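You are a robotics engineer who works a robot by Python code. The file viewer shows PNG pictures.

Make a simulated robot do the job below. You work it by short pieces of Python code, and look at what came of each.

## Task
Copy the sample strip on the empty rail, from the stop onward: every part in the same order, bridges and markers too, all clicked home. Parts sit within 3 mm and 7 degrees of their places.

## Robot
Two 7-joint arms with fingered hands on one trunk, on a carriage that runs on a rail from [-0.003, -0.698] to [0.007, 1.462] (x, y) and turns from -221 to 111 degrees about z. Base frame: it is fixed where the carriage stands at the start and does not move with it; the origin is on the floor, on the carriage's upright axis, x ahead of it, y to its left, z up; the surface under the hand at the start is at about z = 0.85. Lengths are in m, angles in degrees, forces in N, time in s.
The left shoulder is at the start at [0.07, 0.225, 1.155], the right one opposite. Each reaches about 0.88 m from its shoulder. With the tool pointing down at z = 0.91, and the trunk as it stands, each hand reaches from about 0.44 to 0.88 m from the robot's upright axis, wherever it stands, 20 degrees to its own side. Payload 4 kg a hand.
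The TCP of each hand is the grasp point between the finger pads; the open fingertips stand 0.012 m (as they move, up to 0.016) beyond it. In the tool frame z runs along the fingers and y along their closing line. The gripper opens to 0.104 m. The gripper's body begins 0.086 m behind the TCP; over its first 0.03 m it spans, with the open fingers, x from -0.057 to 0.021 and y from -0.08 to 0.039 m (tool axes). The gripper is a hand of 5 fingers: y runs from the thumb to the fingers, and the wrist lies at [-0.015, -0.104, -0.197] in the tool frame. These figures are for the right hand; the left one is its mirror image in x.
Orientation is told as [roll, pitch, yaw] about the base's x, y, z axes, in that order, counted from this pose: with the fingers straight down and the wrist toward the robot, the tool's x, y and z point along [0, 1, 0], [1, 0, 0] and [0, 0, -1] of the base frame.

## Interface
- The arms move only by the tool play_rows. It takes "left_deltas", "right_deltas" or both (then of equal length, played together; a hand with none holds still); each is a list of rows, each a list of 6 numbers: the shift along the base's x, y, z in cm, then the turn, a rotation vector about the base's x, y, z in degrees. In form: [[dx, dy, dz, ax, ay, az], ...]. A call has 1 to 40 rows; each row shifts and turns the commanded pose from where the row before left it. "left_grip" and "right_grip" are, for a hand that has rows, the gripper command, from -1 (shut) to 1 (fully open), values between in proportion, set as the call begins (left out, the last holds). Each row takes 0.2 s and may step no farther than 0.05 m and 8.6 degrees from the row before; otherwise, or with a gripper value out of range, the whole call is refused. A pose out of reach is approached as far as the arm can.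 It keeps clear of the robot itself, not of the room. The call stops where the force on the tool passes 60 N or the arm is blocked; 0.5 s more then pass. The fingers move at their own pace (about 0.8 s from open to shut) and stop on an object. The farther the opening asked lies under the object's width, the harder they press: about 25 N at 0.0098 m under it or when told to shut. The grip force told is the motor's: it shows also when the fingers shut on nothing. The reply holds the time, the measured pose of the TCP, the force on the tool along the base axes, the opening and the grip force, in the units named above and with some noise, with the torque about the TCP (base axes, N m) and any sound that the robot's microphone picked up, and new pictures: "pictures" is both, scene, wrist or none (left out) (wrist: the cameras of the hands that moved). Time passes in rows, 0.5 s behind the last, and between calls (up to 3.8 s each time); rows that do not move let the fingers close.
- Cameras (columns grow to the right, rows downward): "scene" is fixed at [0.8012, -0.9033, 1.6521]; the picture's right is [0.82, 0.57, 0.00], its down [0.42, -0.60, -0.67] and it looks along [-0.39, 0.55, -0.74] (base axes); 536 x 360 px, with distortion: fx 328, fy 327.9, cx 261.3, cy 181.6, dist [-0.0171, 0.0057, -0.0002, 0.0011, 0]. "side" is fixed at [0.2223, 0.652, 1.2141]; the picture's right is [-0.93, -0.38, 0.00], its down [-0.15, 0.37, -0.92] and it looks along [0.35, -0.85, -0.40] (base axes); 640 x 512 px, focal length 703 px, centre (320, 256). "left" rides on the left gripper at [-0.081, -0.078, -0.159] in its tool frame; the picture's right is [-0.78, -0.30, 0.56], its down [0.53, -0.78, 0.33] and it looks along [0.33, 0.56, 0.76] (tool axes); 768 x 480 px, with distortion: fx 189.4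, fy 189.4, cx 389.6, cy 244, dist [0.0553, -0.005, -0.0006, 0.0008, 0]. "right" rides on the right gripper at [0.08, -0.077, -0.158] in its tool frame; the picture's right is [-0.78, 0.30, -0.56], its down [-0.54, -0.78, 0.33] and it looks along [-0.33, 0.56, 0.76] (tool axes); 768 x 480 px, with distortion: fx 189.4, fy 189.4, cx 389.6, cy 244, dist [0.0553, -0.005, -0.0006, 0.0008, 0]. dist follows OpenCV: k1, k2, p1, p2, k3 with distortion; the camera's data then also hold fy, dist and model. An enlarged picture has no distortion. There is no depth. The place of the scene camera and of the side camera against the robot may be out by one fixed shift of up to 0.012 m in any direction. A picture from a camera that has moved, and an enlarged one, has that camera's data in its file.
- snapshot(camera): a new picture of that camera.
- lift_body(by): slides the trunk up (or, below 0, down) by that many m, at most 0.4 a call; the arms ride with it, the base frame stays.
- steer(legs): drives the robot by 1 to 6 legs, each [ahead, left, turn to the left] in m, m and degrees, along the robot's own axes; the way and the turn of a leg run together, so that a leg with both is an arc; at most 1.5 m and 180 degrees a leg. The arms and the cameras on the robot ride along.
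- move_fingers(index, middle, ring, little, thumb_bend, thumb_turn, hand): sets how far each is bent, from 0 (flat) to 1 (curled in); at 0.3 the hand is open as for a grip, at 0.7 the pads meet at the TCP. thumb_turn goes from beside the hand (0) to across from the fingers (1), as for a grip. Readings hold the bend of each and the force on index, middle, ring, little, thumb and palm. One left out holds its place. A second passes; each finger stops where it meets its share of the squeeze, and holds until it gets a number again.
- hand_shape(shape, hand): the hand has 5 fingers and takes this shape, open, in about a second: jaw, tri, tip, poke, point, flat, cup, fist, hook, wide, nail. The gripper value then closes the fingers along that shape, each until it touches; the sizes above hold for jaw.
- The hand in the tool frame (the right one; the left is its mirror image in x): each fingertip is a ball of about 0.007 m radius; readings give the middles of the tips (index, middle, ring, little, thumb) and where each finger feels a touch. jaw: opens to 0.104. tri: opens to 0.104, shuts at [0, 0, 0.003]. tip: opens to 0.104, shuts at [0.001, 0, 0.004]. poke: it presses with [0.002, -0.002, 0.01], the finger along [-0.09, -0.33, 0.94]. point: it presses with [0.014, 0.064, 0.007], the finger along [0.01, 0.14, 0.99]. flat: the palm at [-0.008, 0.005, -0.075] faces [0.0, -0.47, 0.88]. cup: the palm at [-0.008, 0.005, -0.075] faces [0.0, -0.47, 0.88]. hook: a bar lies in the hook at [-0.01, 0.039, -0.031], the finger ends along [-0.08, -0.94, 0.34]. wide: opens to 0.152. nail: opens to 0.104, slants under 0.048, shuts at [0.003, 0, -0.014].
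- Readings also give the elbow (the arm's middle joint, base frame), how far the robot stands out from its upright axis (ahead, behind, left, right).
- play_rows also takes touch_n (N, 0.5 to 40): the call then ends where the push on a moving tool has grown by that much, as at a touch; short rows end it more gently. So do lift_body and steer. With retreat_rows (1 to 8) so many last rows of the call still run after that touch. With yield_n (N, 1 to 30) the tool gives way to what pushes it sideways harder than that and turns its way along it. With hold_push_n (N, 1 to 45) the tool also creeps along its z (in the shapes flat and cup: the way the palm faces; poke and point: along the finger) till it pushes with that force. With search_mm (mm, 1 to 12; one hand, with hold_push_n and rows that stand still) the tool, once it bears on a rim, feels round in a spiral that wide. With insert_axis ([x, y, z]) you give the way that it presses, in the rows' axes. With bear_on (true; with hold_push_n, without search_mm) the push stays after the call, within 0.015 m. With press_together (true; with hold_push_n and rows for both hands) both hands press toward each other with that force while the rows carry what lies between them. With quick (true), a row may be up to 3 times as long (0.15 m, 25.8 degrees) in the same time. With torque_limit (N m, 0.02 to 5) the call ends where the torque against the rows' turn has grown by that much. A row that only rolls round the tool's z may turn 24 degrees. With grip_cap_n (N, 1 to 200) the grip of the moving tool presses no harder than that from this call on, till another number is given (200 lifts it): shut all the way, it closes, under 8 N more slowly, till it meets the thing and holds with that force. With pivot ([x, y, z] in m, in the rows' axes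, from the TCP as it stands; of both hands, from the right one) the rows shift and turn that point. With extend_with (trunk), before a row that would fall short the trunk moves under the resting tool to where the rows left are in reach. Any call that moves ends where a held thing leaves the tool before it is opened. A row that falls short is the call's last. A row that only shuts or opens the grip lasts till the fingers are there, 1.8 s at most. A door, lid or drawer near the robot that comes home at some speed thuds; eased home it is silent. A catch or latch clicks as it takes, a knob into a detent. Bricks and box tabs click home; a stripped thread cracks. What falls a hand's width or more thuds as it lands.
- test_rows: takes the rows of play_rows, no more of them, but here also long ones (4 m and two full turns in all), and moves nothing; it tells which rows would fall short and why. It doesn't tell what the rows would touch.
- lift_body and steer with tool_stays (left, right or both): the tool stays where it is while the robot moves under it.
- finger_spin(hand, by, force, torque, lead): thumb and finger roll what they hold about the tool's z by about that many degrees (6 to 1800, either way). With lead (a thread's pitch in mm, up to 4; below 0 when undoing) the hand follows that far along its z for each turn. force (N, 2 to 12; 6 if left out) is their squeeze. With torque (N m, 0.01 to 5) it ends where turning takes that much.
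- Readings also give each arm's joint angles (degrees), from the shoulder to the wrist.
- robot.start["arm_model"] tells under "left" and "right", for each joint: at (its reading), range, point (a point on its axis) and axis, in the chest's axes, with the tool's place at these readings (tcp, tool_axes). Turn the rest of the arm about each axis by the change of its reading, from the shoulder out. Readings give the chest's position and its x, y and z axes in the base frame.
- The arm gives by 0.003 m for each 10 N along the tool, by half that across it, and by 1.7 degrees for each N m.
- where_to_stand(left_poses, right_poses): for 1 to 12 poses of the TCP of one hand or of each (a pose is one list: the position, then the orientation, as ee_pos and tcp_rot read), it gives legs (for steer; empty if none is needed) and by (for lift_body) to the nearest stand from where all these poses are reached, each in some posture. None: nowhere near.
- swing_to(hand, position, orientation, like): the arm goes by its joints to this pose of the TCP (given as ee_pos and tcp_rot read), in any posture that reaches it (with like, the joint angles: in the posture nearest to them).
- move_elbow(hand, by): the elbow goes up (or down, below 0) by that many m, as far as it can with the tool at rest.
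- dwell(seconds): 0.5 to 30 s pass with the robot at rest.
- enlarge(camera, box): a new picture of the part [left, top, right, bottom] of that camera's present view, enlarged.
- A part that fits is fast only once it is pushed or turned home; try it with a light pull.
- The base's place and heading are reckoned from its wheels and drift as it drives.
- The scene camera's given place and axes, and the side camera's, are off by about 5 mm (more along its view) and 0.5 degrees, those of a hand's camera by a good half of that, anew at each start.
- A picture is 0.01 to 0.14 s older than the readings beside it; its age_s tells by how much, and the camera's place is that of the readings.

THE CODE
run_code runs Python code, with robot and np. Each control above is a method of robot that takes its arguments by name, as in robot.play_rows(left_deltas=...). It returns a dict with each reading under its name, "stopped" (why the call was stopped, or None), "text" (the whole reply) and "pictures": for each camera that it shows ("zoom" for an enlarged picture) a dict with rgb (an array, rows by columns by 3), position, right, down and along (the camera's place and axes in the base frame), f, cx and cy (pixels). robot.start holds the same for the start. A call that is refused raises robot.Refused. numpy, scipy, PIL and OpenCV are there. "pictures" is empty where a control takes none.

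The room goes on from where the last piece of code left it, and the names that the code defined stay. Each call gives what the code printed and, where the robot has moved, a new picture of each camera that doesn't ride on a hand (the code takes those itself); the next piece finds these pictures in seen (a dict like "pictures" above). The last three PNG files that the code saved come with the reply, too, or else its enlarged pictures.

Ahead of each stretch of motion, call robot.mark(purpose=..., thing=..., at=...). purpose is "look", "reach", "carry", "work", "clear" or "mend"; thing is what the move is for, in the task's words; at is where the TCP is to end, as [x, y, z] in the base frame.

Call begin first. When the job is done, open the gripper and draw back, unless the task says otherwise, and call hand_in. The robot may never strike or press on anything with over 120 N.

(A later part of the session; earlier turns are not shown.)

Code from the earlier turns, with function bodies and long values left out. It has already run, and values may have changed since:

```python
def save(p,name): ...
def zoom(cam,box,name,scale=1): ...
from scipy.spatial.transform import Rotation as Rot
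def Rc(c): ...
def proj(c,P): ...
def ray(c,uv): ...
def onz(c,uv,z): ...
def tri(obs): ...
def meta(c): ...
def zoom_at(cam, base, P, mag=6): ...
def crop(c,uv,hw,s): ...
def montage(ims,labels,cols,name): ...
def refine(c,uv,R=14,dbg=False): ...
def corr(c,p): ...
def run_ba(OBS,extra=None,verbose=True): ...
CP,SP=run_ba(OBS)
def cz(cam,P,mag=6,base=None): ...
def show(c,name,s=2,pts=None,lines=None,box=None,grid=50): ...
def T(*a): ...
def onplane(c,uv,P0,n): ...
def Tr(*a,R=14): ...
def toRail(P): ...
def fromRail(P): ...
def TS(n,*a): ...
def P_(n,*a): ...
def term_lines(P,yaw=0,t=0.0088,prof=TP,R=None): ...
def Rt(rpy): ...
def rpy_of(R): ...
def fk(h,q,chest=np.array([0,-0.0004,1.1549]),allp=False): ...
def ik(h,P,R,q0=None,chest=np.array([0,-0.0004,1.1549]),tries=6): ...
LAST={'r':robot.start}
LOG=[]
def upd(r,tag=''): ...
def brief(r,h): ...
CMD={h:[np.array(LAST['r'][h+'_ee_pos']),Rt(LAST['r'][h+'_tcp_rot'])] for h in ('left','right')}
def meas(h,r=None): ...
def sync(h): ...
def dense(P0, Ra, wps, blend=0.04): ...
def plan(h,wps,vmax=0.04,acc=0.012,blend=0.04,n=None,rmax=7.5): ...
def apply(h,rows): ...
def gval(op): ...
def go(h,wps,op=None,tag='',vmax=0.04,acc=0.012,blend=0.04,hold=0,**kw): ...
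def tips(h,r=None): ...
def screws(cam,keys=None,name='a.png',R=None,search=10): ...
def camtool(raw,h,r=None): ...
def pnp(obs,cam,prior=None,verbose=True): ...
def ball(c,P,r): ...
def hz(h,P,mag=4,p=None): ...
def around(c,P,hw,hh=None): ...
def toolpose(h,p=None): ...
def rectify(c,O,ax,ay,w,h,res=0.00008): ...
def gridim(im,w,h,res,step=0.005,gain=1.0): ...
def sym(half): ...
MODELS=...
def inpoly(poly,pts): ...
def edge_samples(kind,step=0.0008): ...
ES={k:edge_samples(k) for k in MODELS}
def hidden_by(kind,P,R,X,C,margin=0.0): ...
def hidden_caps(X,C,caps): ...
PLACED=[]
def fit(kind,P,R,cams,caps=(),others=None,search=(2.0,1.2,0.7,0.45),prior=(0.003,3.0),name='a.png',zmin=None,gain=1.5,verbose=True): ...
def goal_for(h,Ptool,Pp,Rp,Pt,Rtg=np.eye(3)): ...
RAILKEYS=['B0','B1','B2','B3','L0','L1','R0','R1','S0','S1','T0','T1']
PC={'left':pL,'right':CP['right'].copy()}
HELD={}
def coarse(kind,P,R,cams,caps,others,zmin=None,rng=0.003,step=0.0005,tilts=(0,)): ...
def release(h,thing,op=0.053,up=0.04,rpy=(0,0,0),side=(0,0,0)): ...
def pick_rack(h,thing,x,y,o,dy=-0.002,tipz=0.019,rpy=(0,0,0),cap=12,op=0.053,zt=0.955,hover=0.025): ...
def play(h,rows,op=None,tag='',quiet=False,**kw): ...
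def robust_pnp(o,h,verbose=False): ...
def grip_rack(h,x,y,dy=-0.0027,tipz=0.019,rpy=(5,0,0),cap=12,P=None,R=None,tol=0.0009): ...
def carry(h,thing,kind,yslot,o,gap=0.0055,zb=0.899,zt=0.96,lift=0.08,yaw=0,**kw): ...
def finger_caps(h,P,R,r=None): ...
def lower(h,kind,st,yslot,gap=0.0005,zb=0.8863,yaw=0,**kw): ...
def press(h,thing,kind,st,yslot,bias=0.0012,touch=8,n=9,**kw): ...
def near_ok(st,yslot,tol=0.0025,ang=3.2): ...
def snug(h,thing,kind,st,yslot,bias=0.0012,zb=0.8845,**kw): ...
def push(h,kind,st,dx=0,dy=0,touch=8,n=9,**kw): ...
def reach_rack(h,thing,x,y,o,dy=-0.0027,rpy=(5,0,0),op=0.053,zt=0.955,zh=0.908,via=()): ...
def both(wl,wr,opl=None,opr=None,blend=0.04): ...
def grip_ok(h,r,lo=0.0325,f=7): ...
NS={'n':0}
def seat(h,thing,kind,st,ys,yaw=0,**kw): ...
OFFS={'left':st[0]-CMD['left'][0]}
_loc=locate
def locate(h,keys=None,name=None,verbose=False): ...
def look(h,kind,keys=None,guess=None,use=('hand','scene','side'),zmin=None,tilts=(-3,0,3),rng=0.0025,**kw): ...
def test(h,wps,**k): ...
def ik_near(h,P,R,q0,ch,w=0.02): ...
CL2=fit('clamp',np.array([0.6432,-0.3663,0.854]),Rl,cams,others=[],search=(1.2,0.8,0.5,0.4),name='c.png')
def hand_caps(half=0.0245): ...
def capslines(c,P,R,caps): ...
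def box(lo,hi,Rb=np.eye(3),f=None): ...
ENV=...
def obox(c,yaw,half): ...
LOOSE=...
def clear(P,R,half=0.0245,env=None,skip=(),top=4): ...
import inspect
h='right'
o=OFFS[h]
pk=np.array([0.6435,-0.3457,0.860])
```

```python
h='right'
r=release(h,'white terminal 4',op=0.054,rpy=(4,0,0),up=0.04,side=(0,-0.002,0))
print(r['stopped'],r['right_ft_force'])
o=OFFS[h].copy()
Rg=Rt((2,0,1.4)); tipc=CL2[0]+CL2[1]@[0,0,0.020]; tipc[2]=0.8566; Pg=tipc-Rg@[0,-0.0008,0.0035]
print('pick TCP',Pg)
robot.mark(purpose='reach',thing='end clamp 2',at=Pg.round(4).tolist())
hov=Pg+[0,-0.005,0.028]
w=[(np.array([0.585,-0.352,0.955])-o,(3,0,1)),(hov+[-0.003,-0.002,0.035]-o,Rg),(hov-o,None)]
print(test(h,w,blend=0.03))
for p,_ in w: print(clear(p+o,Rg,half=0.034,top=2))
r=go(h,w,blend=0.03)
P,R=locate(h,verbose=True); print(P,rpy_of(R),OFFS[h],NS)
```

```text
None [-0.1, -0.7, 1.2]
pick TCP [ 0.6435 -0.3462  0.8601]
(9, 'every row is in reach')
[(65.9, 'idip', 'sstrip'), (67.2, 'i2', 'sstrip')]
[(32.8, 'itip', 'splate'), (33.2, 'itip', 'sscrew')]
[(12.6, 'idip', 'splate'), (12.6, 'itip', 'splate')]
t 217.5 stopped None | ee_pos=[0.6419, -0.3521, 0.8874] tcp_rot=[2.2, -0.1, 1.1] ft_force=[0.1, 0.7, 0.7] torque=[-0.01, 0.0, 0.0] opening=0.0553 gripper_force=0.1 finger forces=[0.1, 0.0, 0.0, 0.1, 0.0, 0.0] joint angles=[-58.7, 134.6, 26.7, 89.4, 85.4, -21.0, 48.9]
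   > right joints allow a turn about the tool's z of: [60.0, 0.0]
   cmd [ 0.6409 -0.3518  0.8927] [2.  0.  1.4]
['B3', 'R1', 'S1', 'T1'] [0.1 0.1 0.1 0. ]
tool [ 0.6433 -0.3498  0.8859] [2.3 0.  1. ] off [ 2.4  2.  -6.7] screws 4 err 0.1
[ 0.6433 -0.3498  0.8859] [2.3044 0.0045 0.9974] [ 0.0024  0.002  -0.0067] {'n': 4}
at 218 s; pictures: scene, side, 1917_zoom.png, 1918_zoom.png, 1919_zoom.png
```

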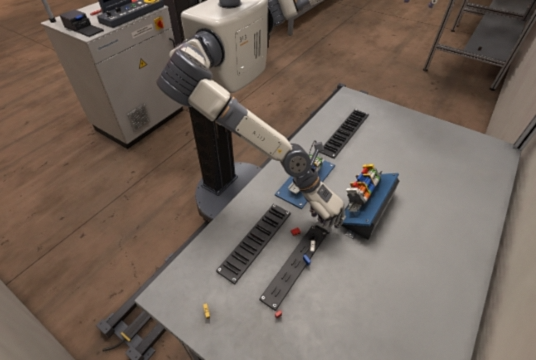

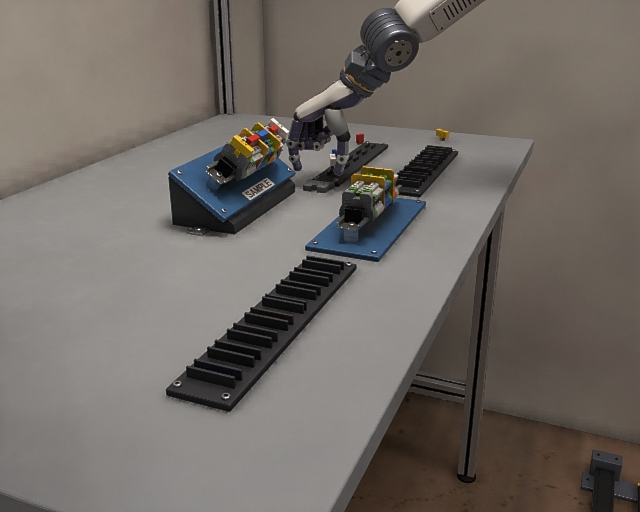

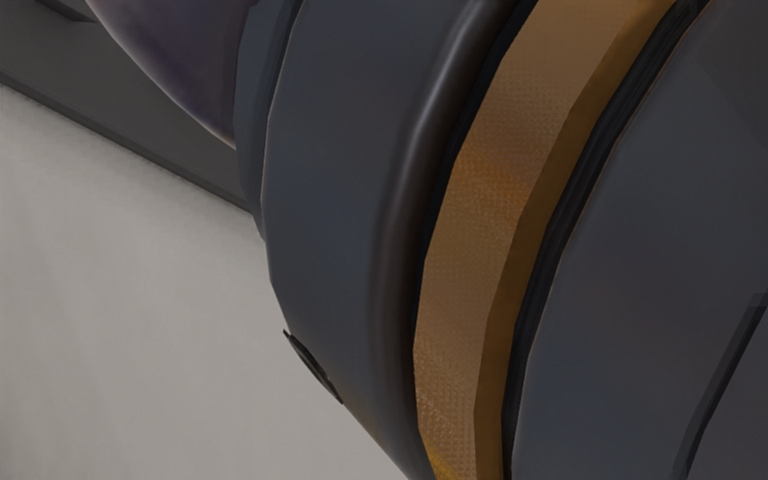

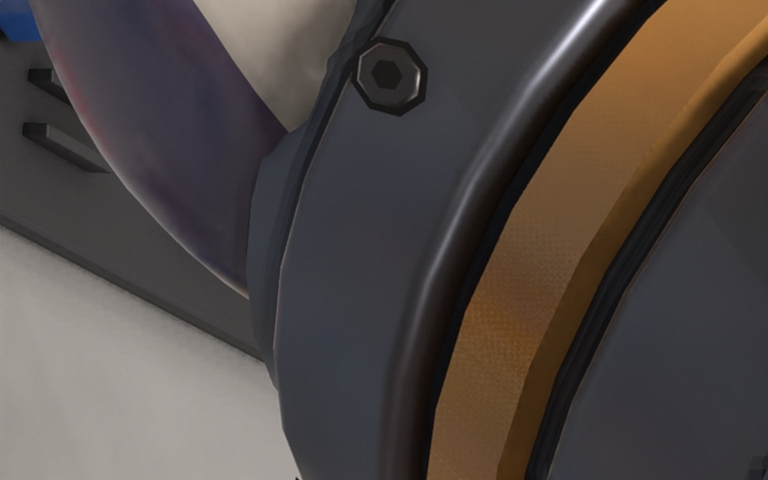

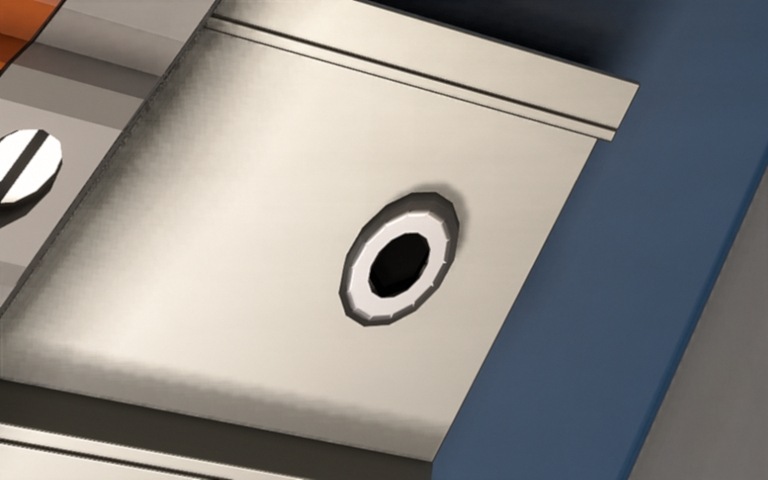

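```python
Q=CL2[0]+CL2[1]@[0,0,0.018]
ch_=hz(h,Q,5,PC[h]); cs=cz('side',Q); cc=cz('scene',Q); caps=finger_caps(h,P,R)
Pp,Rp=fit('clamp',CL2[0],CL2[1],[ch_,cc,cs],caps,others=[],search=(1.2,0.8,0.5,0.4),name='a.png',prior=(0.002,1.5))
ch2=hz(h,Q+[0.01,0,0.02],2.5,PC[h])
show(ch2,'b.png',s=1.5,lines=capslines(ch2,P,R,[c for c in hand_caps(0.0347) if c[0] in('itip','ttip','idip','ipip')]))
show(cs,'c.png',s=1.5)
print(LAST['r']['right_fingertips'])
```

```text
fit clamp [ 0.6433 -0.3661  0.854 ] [-90.   -0.    1.6] n [197, 151, 260] med 0.04 mm
[[0.0004, 0.0347, 0.0037], [-0.009, -0.004, -0.0468], [-0.0243, -0.0068, -0.0555], [-0.0367, -0.0075, -0.062], [0.0003, -0.0349, 0.0029]]
at 218 s; pictures: a.png, b.png, c.png
```

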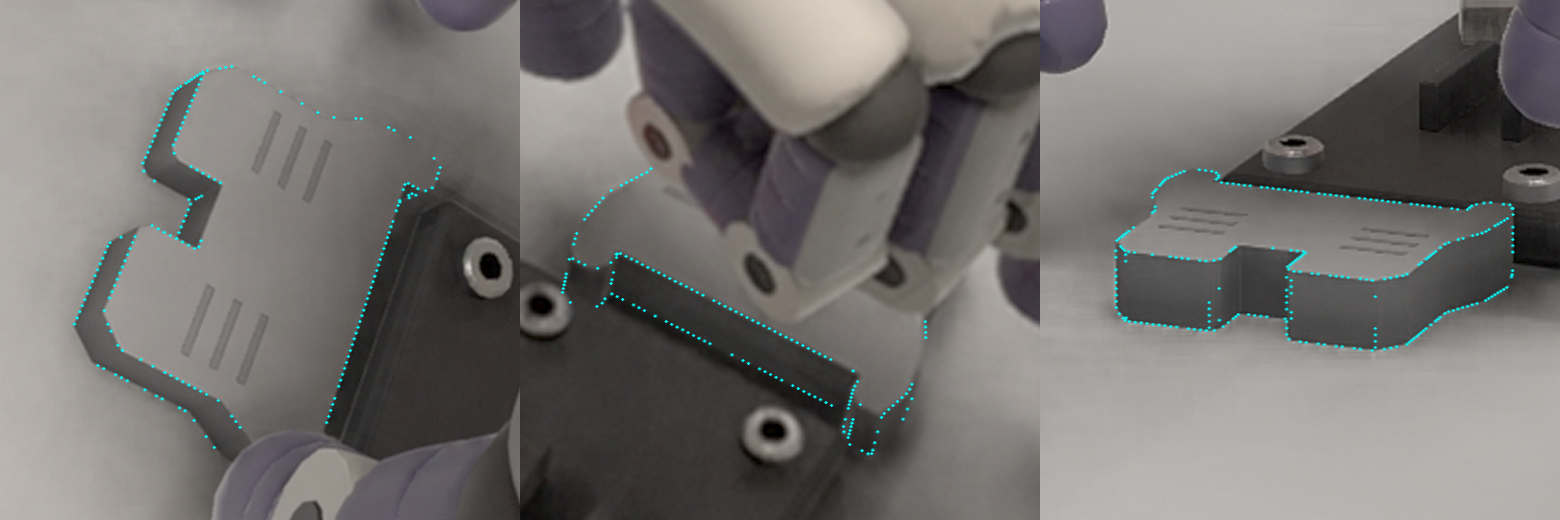

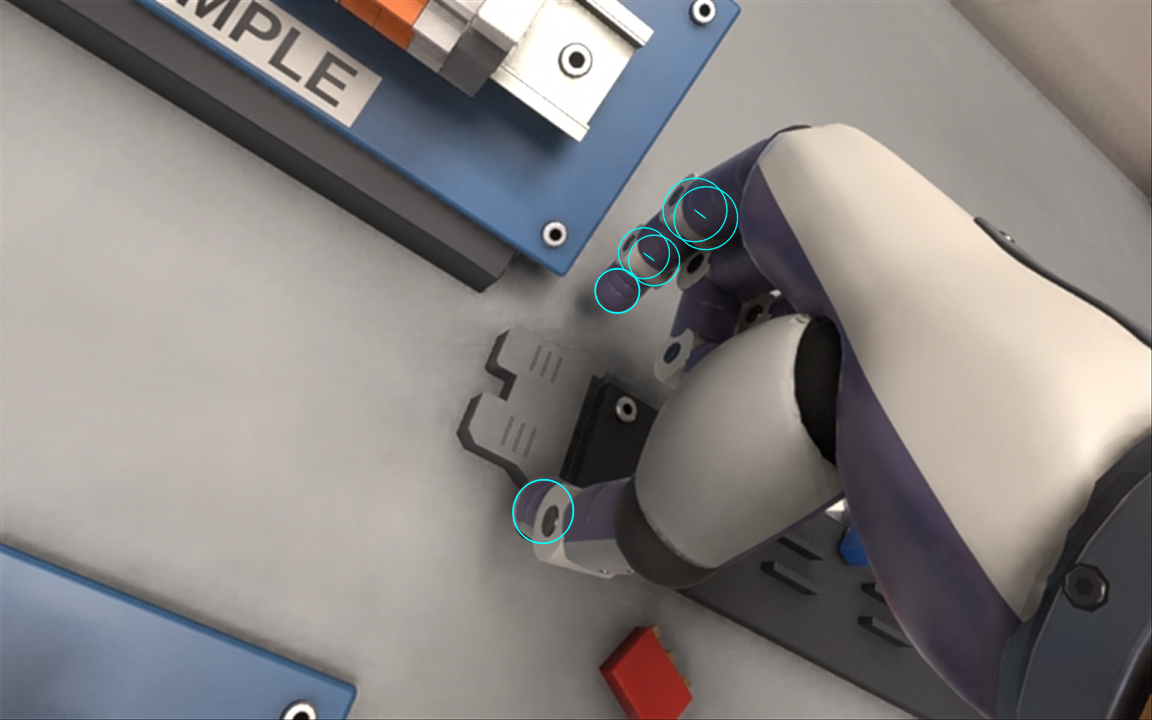

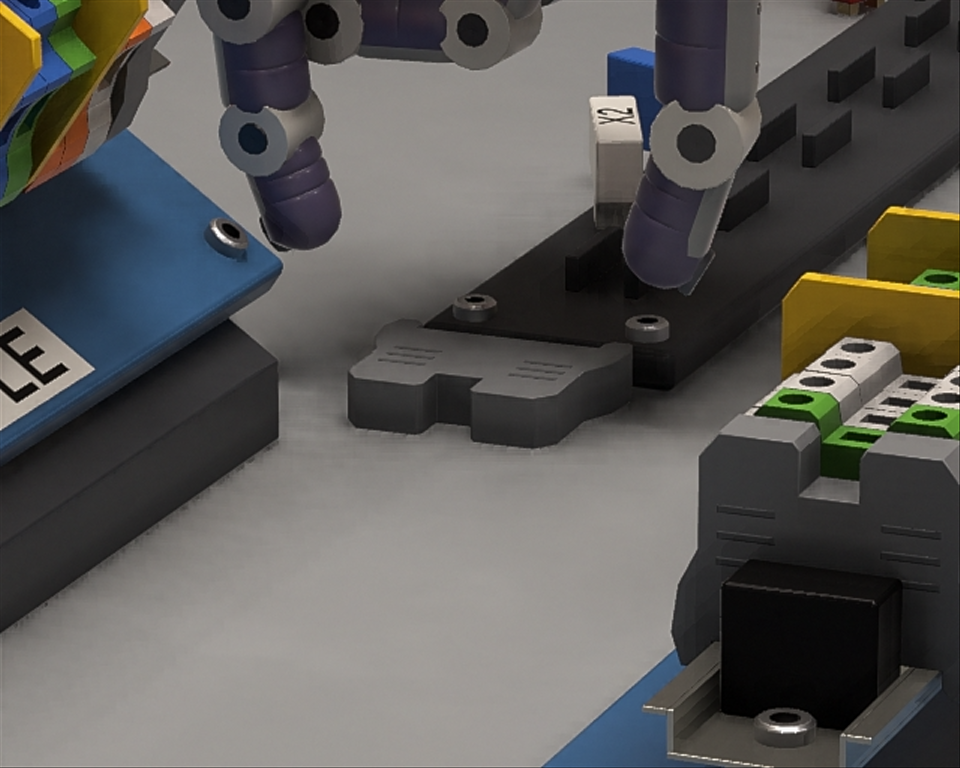

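```python
CL2=(Pp,Rp)
Rg=Rt((2,0,1.6)); tipc=CL2[0]+CL2[1]@[0,0,0.0203]; tipc[2]=0.8566; Pg=tipc-Rg@[0,-0.0004,0.0035]
tgt=Pg+[0,0,0.003]
g=CMD[h][0]+tgt-P; dR=Rg@R.T
r=go(h,[(np.r_[g[:2]-[0,0.0008],0.5*(g[2]+CMD[h][0][2])],dR@CMD[h][1]),(g,None)],vmax=0.012,acc=0.006)
P,R=locate(h,verbose=True); print(P-Pg,rpy_of(R),OFFS[h],NS)
print(clear(P,R,half=0.0347,top=4))
cs=cz('side',Q); show(cs,'c.png',s=1.5)
ch2=hz(h,Q+[0.005,0,0.01],4,PC[h]); show(ch2,'b.png',s=1.5)
```

```text
t 218.7 stopped None | ee_pos=[0.6422, -0.3487, 0.8658] tcp_rot=[2.1, 0.0, 1.8] ft_force=[0.2, 0.1, 0.4] torque=[-0.03, -0.03, -0.02] opening=0.0553 gripper_force=0.0 finger forces=[0.0, 0.0, 0.0, 0.0, 0.0, 0.1] joint angles=[-61.7, 135.5, 26.6, 88.5, 81.5, -18.7, 52.5]
   > right joints allow a turn about the tool's z of: [50.0, 0.0]
   cmd [ 0.6408 -0.3479  0.8698] [ 1.7 -0.   2. ]
FEW SCREWS ['B3', 'R1']
[ 0.0028 -0.0013  0.0042] [ 2.3013 -0.1336  1.6943] [ 0.0024  0.002  -0.0067] {'n': 0}
[(4.3, 'itip', 'table'), (4.3, 'ttip', 'table'), (4.6, 'idip', 'splate'), (5.2, 'i2', 'splate')]
at 219 s; pictures: scene, side, c.png, b.png
```

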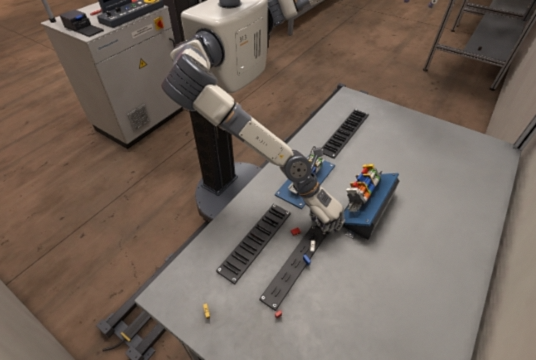

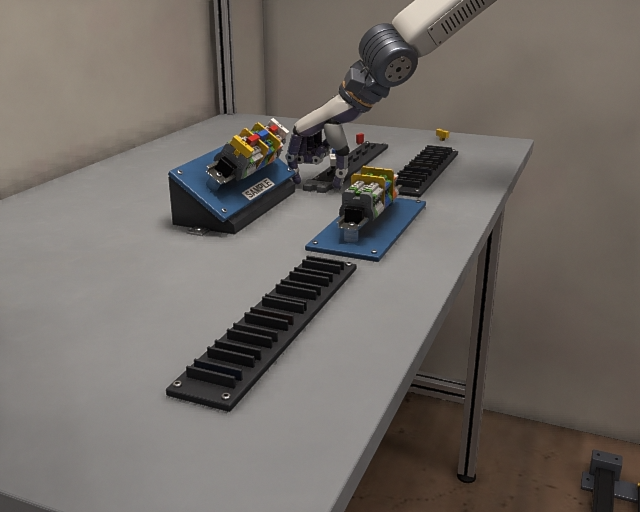

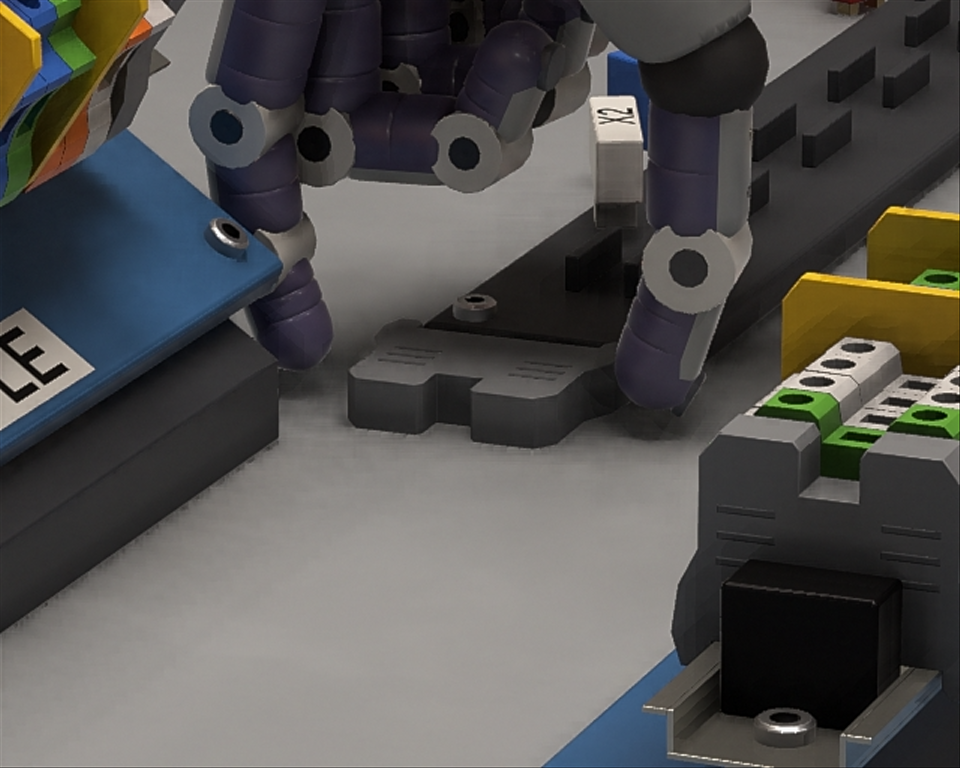

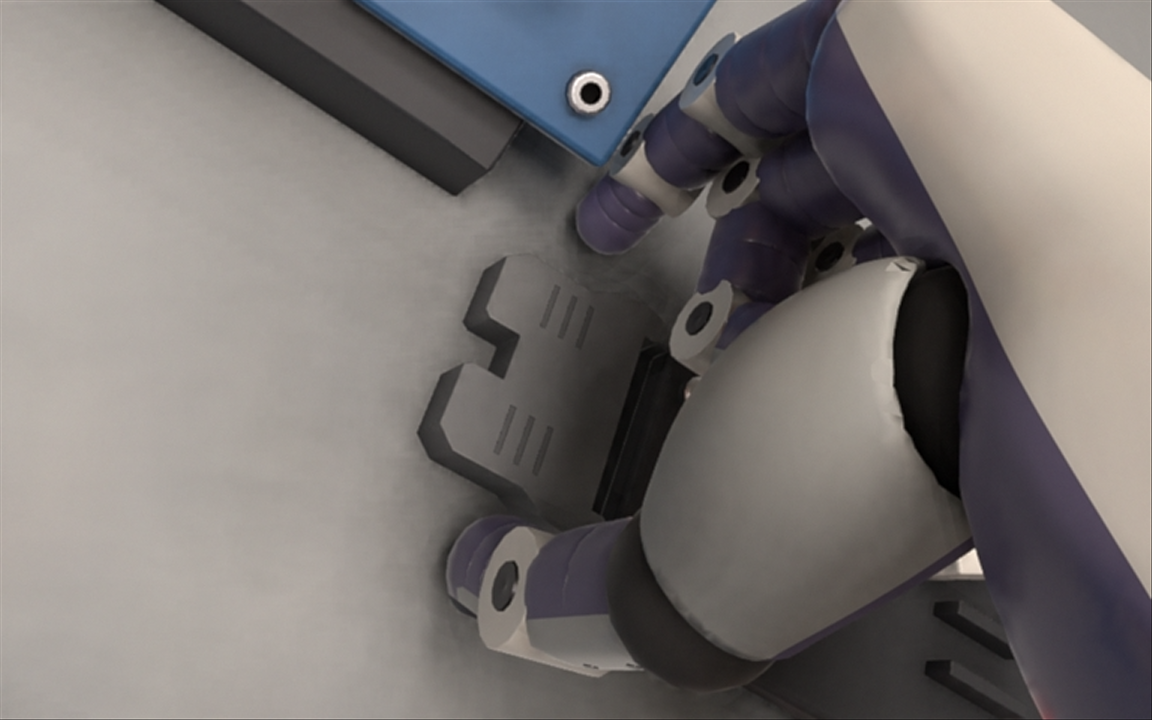

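```python
Pm,Rm=meas(h); Pe=Pm+[0.0014,0.0023,-0.0015]; t=np.array(LAST['r']['right_fingertips'])
tw=t@Rm.T+Pe
print(proj(cs,tw[[0,4]])*1.5, Pe-Pg)
print(onplane(cs,np.array([299,337])/1.5,tw[0],[0,1,0]),onplane(cs,np.array([654,371])/1.5,tw[4],[0,1,0]),tw[[0,4]])
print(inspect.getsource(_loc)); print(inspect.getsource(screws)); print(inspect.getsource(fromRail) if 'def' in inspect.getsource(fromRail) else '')
for k in ('B2','B3','T1'):
    try: print(k,fromRail(SP[k]),toRail(SP[k]))
    except Exception as e: print(e)
```

```text
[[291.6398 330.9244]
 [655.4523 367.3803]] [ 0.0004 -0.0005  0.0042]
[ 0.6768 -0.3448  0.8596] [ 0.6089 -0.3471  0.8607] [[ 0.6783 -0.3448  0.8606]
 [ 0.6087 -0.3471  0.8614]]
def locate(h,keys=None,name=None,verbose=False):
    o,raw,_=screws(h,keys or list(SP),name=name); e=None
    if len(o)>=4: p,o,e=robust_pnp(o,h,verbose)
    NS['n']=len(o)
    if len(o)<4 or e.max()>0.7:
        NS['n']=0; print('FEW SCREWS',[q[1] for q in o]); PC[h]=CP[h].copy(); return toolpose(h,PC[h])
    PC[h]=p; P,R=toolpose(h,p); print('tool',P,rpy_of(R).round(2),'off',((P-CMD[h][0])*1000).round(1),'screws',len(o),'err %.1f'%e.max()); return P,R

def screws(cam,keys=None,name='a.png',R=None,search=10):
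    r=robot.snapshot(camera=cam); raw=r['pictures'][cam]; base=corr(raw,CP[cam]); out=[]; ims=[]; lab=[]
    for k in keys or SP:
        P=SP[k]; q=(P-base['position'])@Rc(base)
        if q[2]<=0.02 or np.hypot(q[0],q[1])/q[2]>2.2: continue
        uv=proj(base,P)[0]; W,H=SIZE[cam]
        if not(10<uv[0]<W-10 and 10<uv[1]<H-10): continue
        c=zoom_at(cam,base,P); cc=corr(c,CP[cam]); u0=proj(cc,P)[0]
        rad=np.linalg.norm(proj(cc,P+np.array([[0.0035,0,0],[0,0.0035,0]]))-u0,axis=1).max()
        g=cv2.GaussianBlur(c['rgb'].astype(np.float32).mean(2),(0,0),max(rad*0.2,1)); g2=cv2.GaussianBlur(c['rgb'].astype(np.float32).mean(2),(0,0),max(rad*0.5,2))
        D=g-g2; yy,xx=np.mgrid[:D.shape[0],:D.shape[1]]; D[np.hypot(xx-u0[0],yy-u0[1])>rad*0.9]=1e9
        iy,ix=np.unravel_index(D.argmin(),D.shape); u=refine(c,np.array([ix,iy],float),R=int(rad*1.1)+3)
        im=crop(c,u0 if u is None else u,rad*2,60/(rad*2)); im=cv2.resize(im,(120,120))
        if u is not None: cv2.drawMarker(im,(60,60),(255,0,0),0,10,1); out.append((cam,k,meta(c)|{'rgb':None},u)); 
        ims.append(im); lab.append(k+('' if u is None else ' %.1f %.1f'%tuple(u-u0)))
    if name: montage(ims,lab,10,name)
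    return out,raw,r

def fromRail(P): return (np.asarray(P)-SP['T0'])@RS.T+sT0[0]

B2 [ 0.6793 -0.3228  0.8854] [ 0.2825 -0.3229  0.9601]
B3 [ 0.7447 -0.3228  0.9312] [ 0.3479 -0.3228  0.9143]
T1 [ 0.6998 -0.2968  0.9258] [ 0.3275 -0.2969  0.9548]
at 219 s; pictures: none, as the robot has not moved
```

```python
rows=[[0.02,0.05,-0.15,0,0,0]]+[[0,0,-0.10,0,0,0]]*5
r=play(h,rows,touch_n=2.0)
print(r['text'])
if r['stopped'] and r['right_ft_force'][2]<8:
    r=play(h,np.zeros((1,6)),op=0,grip_cap_n=11)
    print(r['text'])
cs=cz('side',Q); show(cs,'c.png',s=1.5)
ch2=hz(h,Q+[0.005,0,0.01],4); show(ch2,'b.png',s=1.5)
```

```text
t 220.5 stopped stopped in row 6 (right hand): the force on the tool changed by as much as was asked; the commanded pose now lies on the row's line, as far along as the tool got | ee_pos=[0.6431, -0.3483, 0.8621] tcp_rot=[2.1, 0.0, 1.8] ft_force=[1.0, -0.2, 0.5] torque=[0.03, 0.01, 0.01] opening=0.0531 gripper_force=0.1 finger forces=[0.0, 0.0, 0.0, 0.0, 0.0, 0.0] joint angles=[-62.3, 135.7, 26.7, 88.3, 80.5, -18.5, 53.5]
   > right joints allow a turn about the tool's z of: [50.0, 0.0]
   > stopped in row 6 (right hand): the force on the tool changed by as much as was asked; the commanded pose now lies on the row's line, as far along as the tool got
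   cmd [ 0.641  -0.3474  0.8661] [ 1.7 -0.   2. ]
time: 220.5
left_ee_pos: [0.6002, 0.199, 1.3006]
left_tcp_rot: [0.0, 0.1, 0.1]
left_ft_force: [0.8, 0.1, -0.2]
left_torque: [-0.01, 0.0, 0.01]
left_opening: 0.0546
left_gripper_force: 0.1
left_shape: tip
left_bend: [0.48, 0.93, 0.95, 0.96, 0.49, 1.0]
left_finger forces: [0.0, 0.0, 0.1, 0.0, 0.1, 0.0]
left_fingertips: [[-0.0001, 0.034, 0.0041], [0.0092, -0.0034, -0.0478], [0.0249, -0.006, -0.0564], [0.0374, -0.0075, -0.0617], [0.0003, -0.0353, 0.0031]]
left_joint angles: [118.9, 34.0, -72.7, 75.0, 80.2, -100.5, 39.3]
left_elbow: [0.3234, 0.4011, 1.3008]
right_ee_pos: [0.6431, -0.3483, 0.8621]
right_tcp_rot: [2.1, 0.0, 1.8]
right_ft_force: [1.0, -0.2, 0.5]
right_torque: [0.03, 0.01, 0.01]
right_opening: 0.0531
right_gripper_force: 0.1
right_shape: tip
right_bend: [0.5, 0.93, 0.95, 0.96, 0.49, 1.0]
right_finger forces: [0.0, 0.0, 0.0, 0.0, 0.0, 0.0]
right_fingertips: [[0.0001, 0.0324, 0.0032], [-0.009, -0.004, -0.0468], [-0.0243, -0.0068, -0.0555], [-0.0367, -0.0075, -0.062], [0.0003, -0.0349, 0.0029]]
right_joint angles: [-62.3, 135.7, 26.7, 88.3, 80.5, -18.5, 53.5]
right_elbow: [0.2997, -0.454, 1.2532]
right joints allow a turn about the tool's z of: [50.0, 0.0]
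trunk travel left (down, up): [-0.649, 0.291]
robot x, y, heading: [0.0036, -0.0002, -0.1]
stands out: [0.698, 0.228, 1.683, 0.918]
chest position: [0.0001, -0.0002, 1.1541]
chest axes: [[1.0, 0.0, 0.0], [0.0, 1.0, 0.0], [0.0, 0.0, 1.0]]
stopped in row 6 (right hand): the force on the tool changed by as much as was asked; the commanded pose now lies on the row's line, as far along as the tool got
t 222.0 stopped None | ee_pos=[0.6432, -0.3483, 0.8624] tcp_rot=[2.1, 0.0, 1.8] ft_force=[0.1, 0.8, 0.9] torque=[-0.02, -0.02, -0.01] opening=0.0347 gripper_force=11.2 finger forces=[11.3, 0.1, 0.0, 0.0, 10.6, 0.0] joint angles=[-62.2, 135.7, 26.7, 88.3, 80.5, -18.5, 53.5]
   > right joints allow a turn about the tool's z of: [50.0, 0.0]
   cmd [ 0.641  -0.3474  0.8661] [ 1.7 -0.   2. ]
time: 222.0
left_ee_pos: [0.6002, 0.199, 1.3007]
left_tcp_rot: [0.0, 0.1, 0.1]
left_ft_force: [-0.8, -0.1, -0.6]
left_mean force: [0.24, 0.03, 0.14]
left_torque: [-0.02, 0.02, -0.02]
left_opening: 0.0546
left_gripper_force: 0.0
left_shape: tip
left_bend: [0.48, 0.93, 0.95, 0.96, 0.49, 1.0]
left_finger forces: [0.0, 0.0, 0.0, 0.1, 0.1, 0.1]
left_fingertips: [[-0.0001, 0.034, 0.0041], [0.0092, -0.0034, -0.0478], [0.0249, -0.006, -0.0564], [0.0374, -0.0075, -0.0617], [0.0003, -0.0353, 0.0031]]
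left_joint angles: [118.9, 34.0, -72.7, 75.1, 80.2, -100.5, 39.3]
left_elbow: [0.3234, 0.4011, 1.3008]
right_ee_pos: [0.6432, -0.3483, 0.8624]
right_tcp_rot: [2.1, 0.0, 1.8]
right_ft_force: [0.1, 0.8, 0.9]
right_mean force: [0.36, 0.0, 0.56]
right_torque: [-0.02, -0.02, -0.01]
right_opening: 0.0347
right_gripper_force: 11.2
right_shape: tip
right_bend: [0.57, 0.97, 0.99, 1.0, 0.56, 1.0]
right_finger forces: [11.3, 0.1, 0.0, 0.0, 10.6, 0.0]
right_fingertips: [[0.0012, 0.0233, 0.0041], [-0.0092, -0.0043, -0.0525], [-0.0253, -0.0068, -0.0604], [-0.0356, -0.0071, -0.0664], [-0.0001, -0.0251, 0.004]]
right_touch: [[0.0011, 0.0201, 0.0038], -, -, -, [0.0, -0.0213, 0.0034]]
right_joint angles: [-62.2, 135.7, 26.7, 88.3, 80.5, -18.5, 53.5]
right_elbow: [0.2997, -0.454, 1.2532]
right joints allow a turn about the tool's z of: [50.0, 0.0]
trunk travel left (down, up): [-0.649, 0.291]
robot x, y, heading: [0.0036, -0.0002, -0.1]
stands out: [0.691, 0.228, 1.683, 0.918]
chest position: [-0.0, -0.0002, 1.1541]
chest axes: [[1.0, 0.0, 0.0001], [0.0, 1.0, 0.0], [-0.0001, 0.0, 1.0]]
at 222 s; pictures: scene, side, c.png, b.png
```

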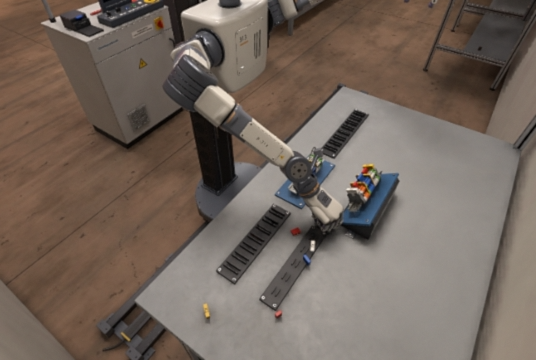

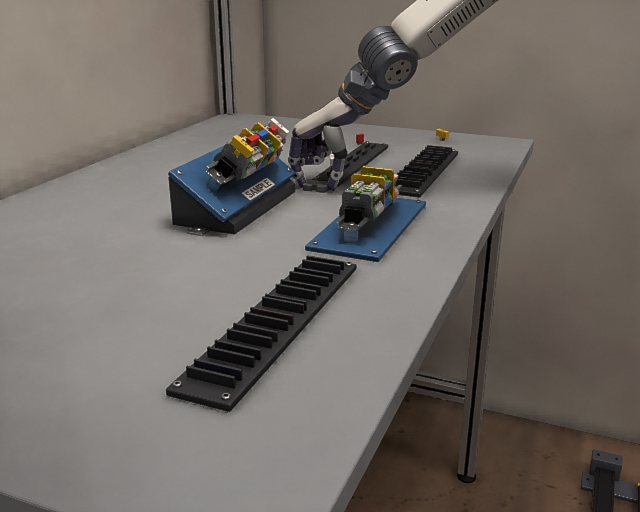

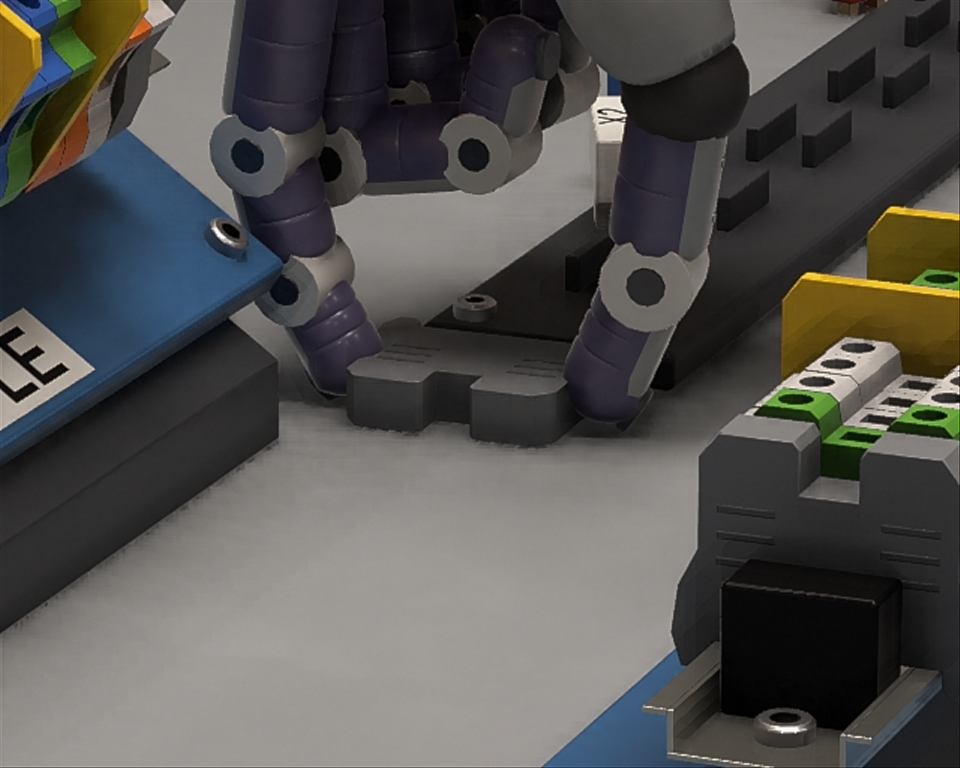

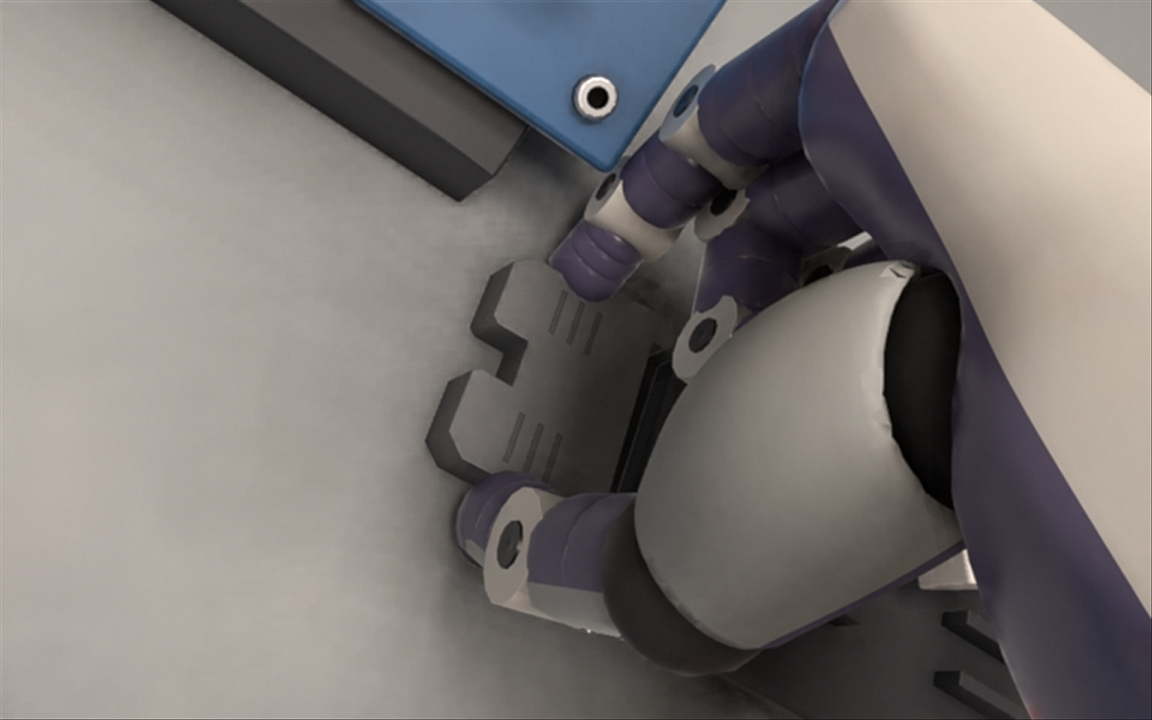

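```python
robot.mark(purpose='carry',thing='end clamp 2',at=[0.5095,-0.279,0.903])
Pm,Rm=meas(h); Pe=Pm+[0.0014,0.0023,-0.0015]
HELD[h]=(Rm.T@(CL2[0]+[0,0,0.0003]-Pe),Rm.T@CL2[1])
r=play(h,[[0,0,0.3,0,0,0],[0,0,0.6,0,0,0],[-0.2,-0.1,0.7,0,0,0],[-0.4,-0.2,0.6,0,0,0]])
print(r['right_fingertips'],r.get('right_touch'))
SP['U2']=fromRail(SP['B2']); SP['U1']=fromRail(SP['T1']); SP['U3']=fromRail(SP['B3'])
st=look(h,'clamp',None,tilts=(-10,-5,0,5,10))
```

```text
t 223.4 stopped None | ee_pos=[0.6388, -0.3505, 0.8825] tcp_rot=[2.1, 0.0, 1.8] ft_force=[0.4, 0.2, 0.1] torque=[0.02, -0.01, -0.01] opening=0.0346 gripper_force=11.1 finger forces=[10.6, 0.1, 0.1, 0.0, 10.8, 0.1] joint angles=[-58.5, 134.2, 26.3, 90.4, 83.7, -20.5, 49.9]
   > right joints allow a turn about the tool's z of: [60.0, 0.0]
   cmd [ 0.635  -0.3504  0.8881] [ 1.7 -0.   2. ]
[[-0.0003, 0.0226, 0.0038], [-0.0087, -0.0031, -0.0596], [-0.0243, -0.0049, -0.0648], [-0.0378, -0.0062, -0.0705], [-0.0001, -0.0251, 0.004]] [[0.0008, 0.0189, 0.0047], None, None, None, [0.0006, -0.0213, 0.0028]]
tool [ 0.6385 -0.3484  0.8828] [ 2.2  -0.08  1.72] off [ 3.5  2.1 -5.3] screws 6 err 0.6
fit clamp [ 0.6379 -0.3689  0.8762] [-89.8  -0.    1.7] n [163, 70, 168] med 0.05 mm
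in hand [-20.7  -1.1   5.8]
at 223 s; pictures: scene, side, a.png
```

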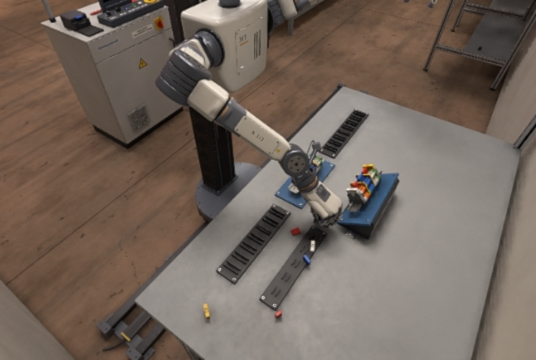

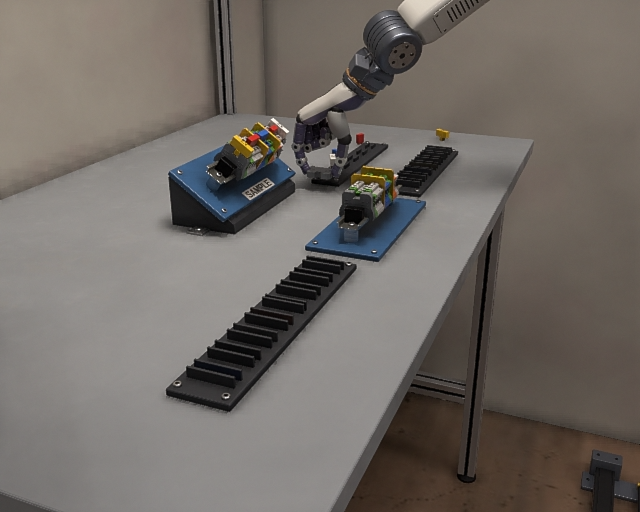

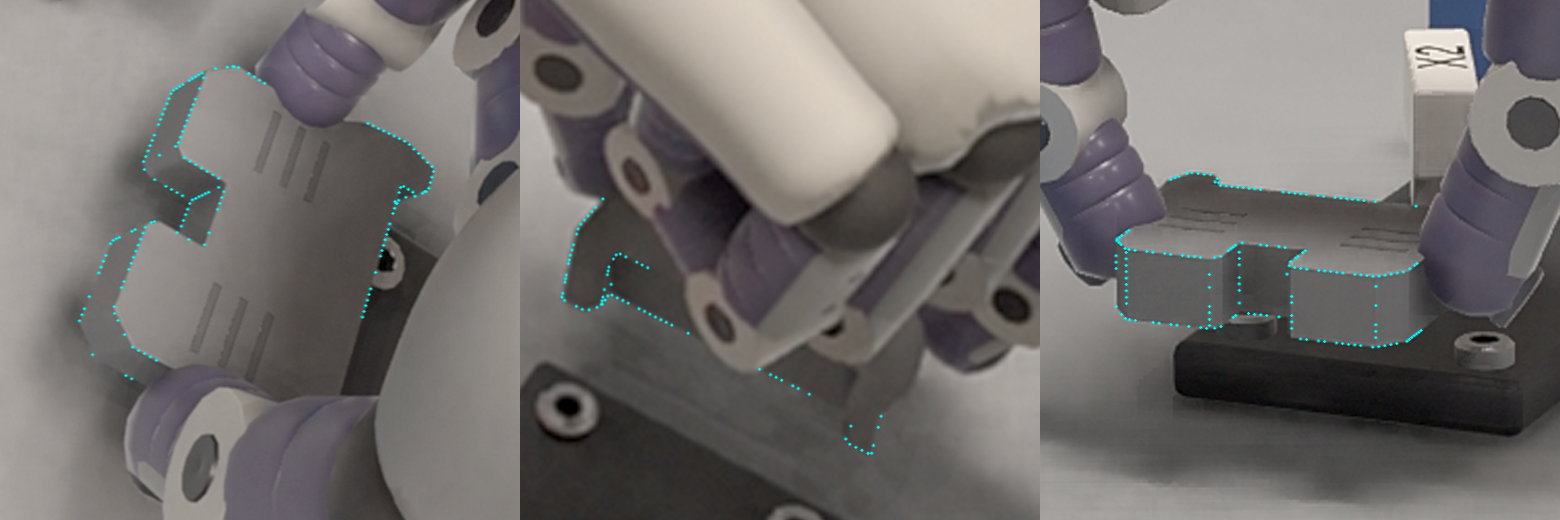

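```python
print(PLACED[-1][1],Rot.from_matrix(PLACED[-1][2]).as_euler('xyz',degrees=True))
YF=PLACED[-1][1][1]-0.0044; print('face',YF)
a_,b_=HELD[h]
Rh=Rt((46,0,0))
# align the hand so that the part's x axis lies along base x
Rp_=Rh@b_; from scipy.spatial.transform import Rotation as Rot
ax=np.cross(Rp_[:,0],[1,0,0]); Rh=Rot.from_rotvec(ax).as_matrix()@Rh; Rp_=Rh@b_
print(rpy_of(Rh),Rot.from_matrix(Rp_).as_euler('xyz',degrees=True))
Cc=np.array([0.5091,YF,0.9187]); cpart=np.array([0,0.00465,0.0328])
org=Cc-Rp_@cpart; Pst=org-Rh@a_; nrm=Rp_[:,1]
hov=Pst-nrm*0.005; print(Pst,hov,nrm)
o=OFFS[h].copy()
w=[(np.array([0.615,-0.345,0.925])-o,Rt((6,0,1.5))),(np.array([0.53,-0.305,0.945])-o,Rt((40,0,0))),(hov-nrm*0.012-o,Rh),(hov-o,None)]
rows=plan(h,w,blend=0.025); print(len(rows),robot.test_rows(right_deltas=rows.tolist())['text'][:300])
def sweep(h,rows,half,o,skip=(),part=None):
    P_,R_=CMD[h][0].copy(),CMD[h][1].copy(); env={k:v for k,v in (ENV|LOOSE).items() if k not in skip}
    for rw in rows:
        P_=P_+rw[:3]/100; R_=Rot.from_rotvec(rw[3:],degrees=True).as_matrix()@R_
        s=''
        if part:
            X=(ES[part][0]@HELD[h][1].T+HELD[h][0])@R_.T+P_+o; best=(9,'')
            for k,(c,Rb,hh) in env.items():
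                q=abs((X-c)@Rb)-hh; d=(np.linalg.norm(np.maximum(q,0),axis=1)+np.minimum(q.max(1),0)).min()
                best=min(best,(d,k))
            s='part %.1f %s'%(best[0]*1000,best[1])
        print((P_+o).round(4),rpy_of(R_).round(0),clear(P_+o,R_,half,env=env,top=1),s)
sweep(h,rows,0.024,o,part='clamp')
```

```text
[ 0.5091 -0.2661  0.8809] [ 0.1819 -0.048  -0.1342]
face -0.27054635030503077
[46.     -0.0643 -0.0137] [-45.9832  -0.0092  -0.0029]
[ 0.5102 -0.2872  0.9182] [ 0.5102 -0.2906  0.9218] [ 0.0003  0.6948 -0.7192]
10 every row is in reach
right fingertips at the last pose, as now bent (base frame): [[0.532, -0.291, 0.92], [0.506, -0.342, 0.957], [0.504, -0.358, 0.95], [0.503, -0.37, 0.945], [0.483, -0.291, 0.921]]
[ 0.635  -0.3479  0.8891] [ 2. -0.  2.] [(16.5, 'i3', 'splate')] part 18.1 trayscrew
[ 0.6257 -0.3465  0.9057] [ 4. -0.  2.] [(30.4, 'itip', 'splate')] part 34.2 trayscrew
[ 0.6086 -0.3414  0.9237] [ 8. -0.  1.] [(47.1, 'idip', 'srail')] part 51.7 trayscrew
[ 0.5916 -0.334   0.9305] [15. -0.  1.] [(52.5, 'idip', 'sstrip')] part 58.6 rail
[ 0.5729 -0.3252  0.9349] [23. -0.  1.] [(46.3, 'ttip', 'rail')] part 44.0 strip
[ 0.5543 -0.3164  0.9393] [30. -0.  0.] [(40.5, 'ttip', 'strip')] part 32.8 strip
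[ 0.5374 -0.3087  0.9419] [38. -0.  0.] [(34.4, 'ttip', 'strip')] part 30.0 strip
[ 0.5185 -0.3015  0.9365] [44. -0. -0.] [(25.3, 'ttip', 'strip')] part 22.7 strip
[ 0.5103 -0.2956  0.927 ] [46. -0. -0.] [(16.1, 'itip', 'strip')] part 12.2 strip
[ 0.5102 -0.2906  0.9218] [46. -0. -0.] [(10.4, 'ttip', 'strip')] part 5.0 strip
at 223 s; pictures: scene, side
```

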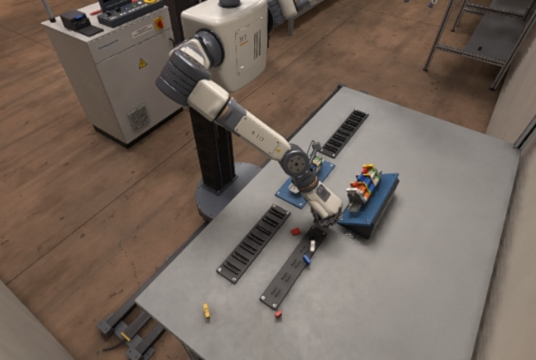

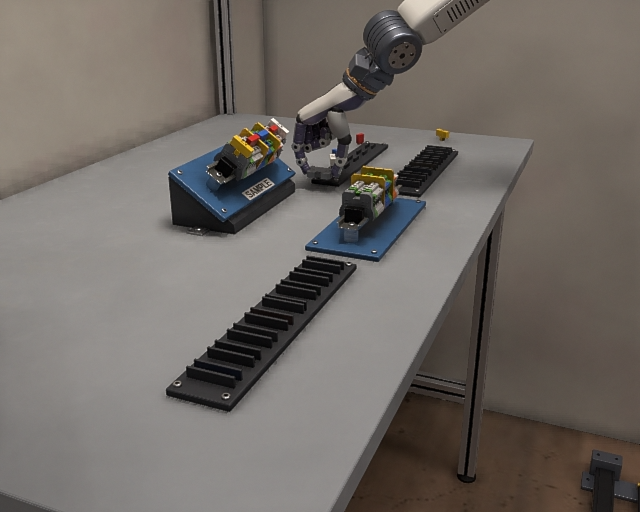

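```python
hov=Pst-nrm*0.008
w=[(np.array([0.615,-0.345,0.925])-o,Rt((6,0,1.5))),(np.array([0.535,-0.307,0.945])-o,Rt((38,0,0))),(hov-nrm*0.01-o,Rh),(hov-o,None)]
r=go(h,w,blend=0.025)
print(r['right_fingertips'],r.get('right_touch'))
st=look(h,'clamp',None,tilts=(-6,-3,0,3,6))
```

```text
t 225.8 stopped None | ee_pos=[0.5096, -0.2953, 0.9264] tcp_rot=[46.5, -0.1, -0.3] ft_force=[0.9, -0.2, 0.1] torque=[0.0, 0.0, -0.03] opening=0.0338 gripper_force=11.2 finger forces=[10.4, 0.0, 0.0, 0.0, 10.3, 0.0] joint angles=[-58.1, 98.0, 36.4, 109.3, 137.2, -19.2, 1.4]
   > right joints allow a turn about the tool's z of: [0.0, 0.0]
   cmd [ 0.5068 -0.2948  0.9293] [46.  -0.1 -0. ]
[[0.0014, 0.022, 0.0042], [-0.0089, -0.002, -0.0588], [-0.0242, -0.0042, -0.0657], [-0.0378, -0.0062, -0.0705], [-0.0001, -0.0251, 0.004]] [[0.0013, 0.0189, 0.005], None, None, None, [-0.0003, -0.0216, 0.0021]]
tool [ 0.5099 -0.2933  0.925 ] [46.52  0.15 -0.2 ] off [ 3.1  1.5 -4.2] screws 9 err 0.2
fit clamp [ 0.5084 -0.3029  0.9057] [-45.4   0.3  -0.8] n [150, 39, 209] med 0.04 mm
in hand [-20.7  -1.4   6.4]
at 226 s; pictures: scene, side, a.png
```

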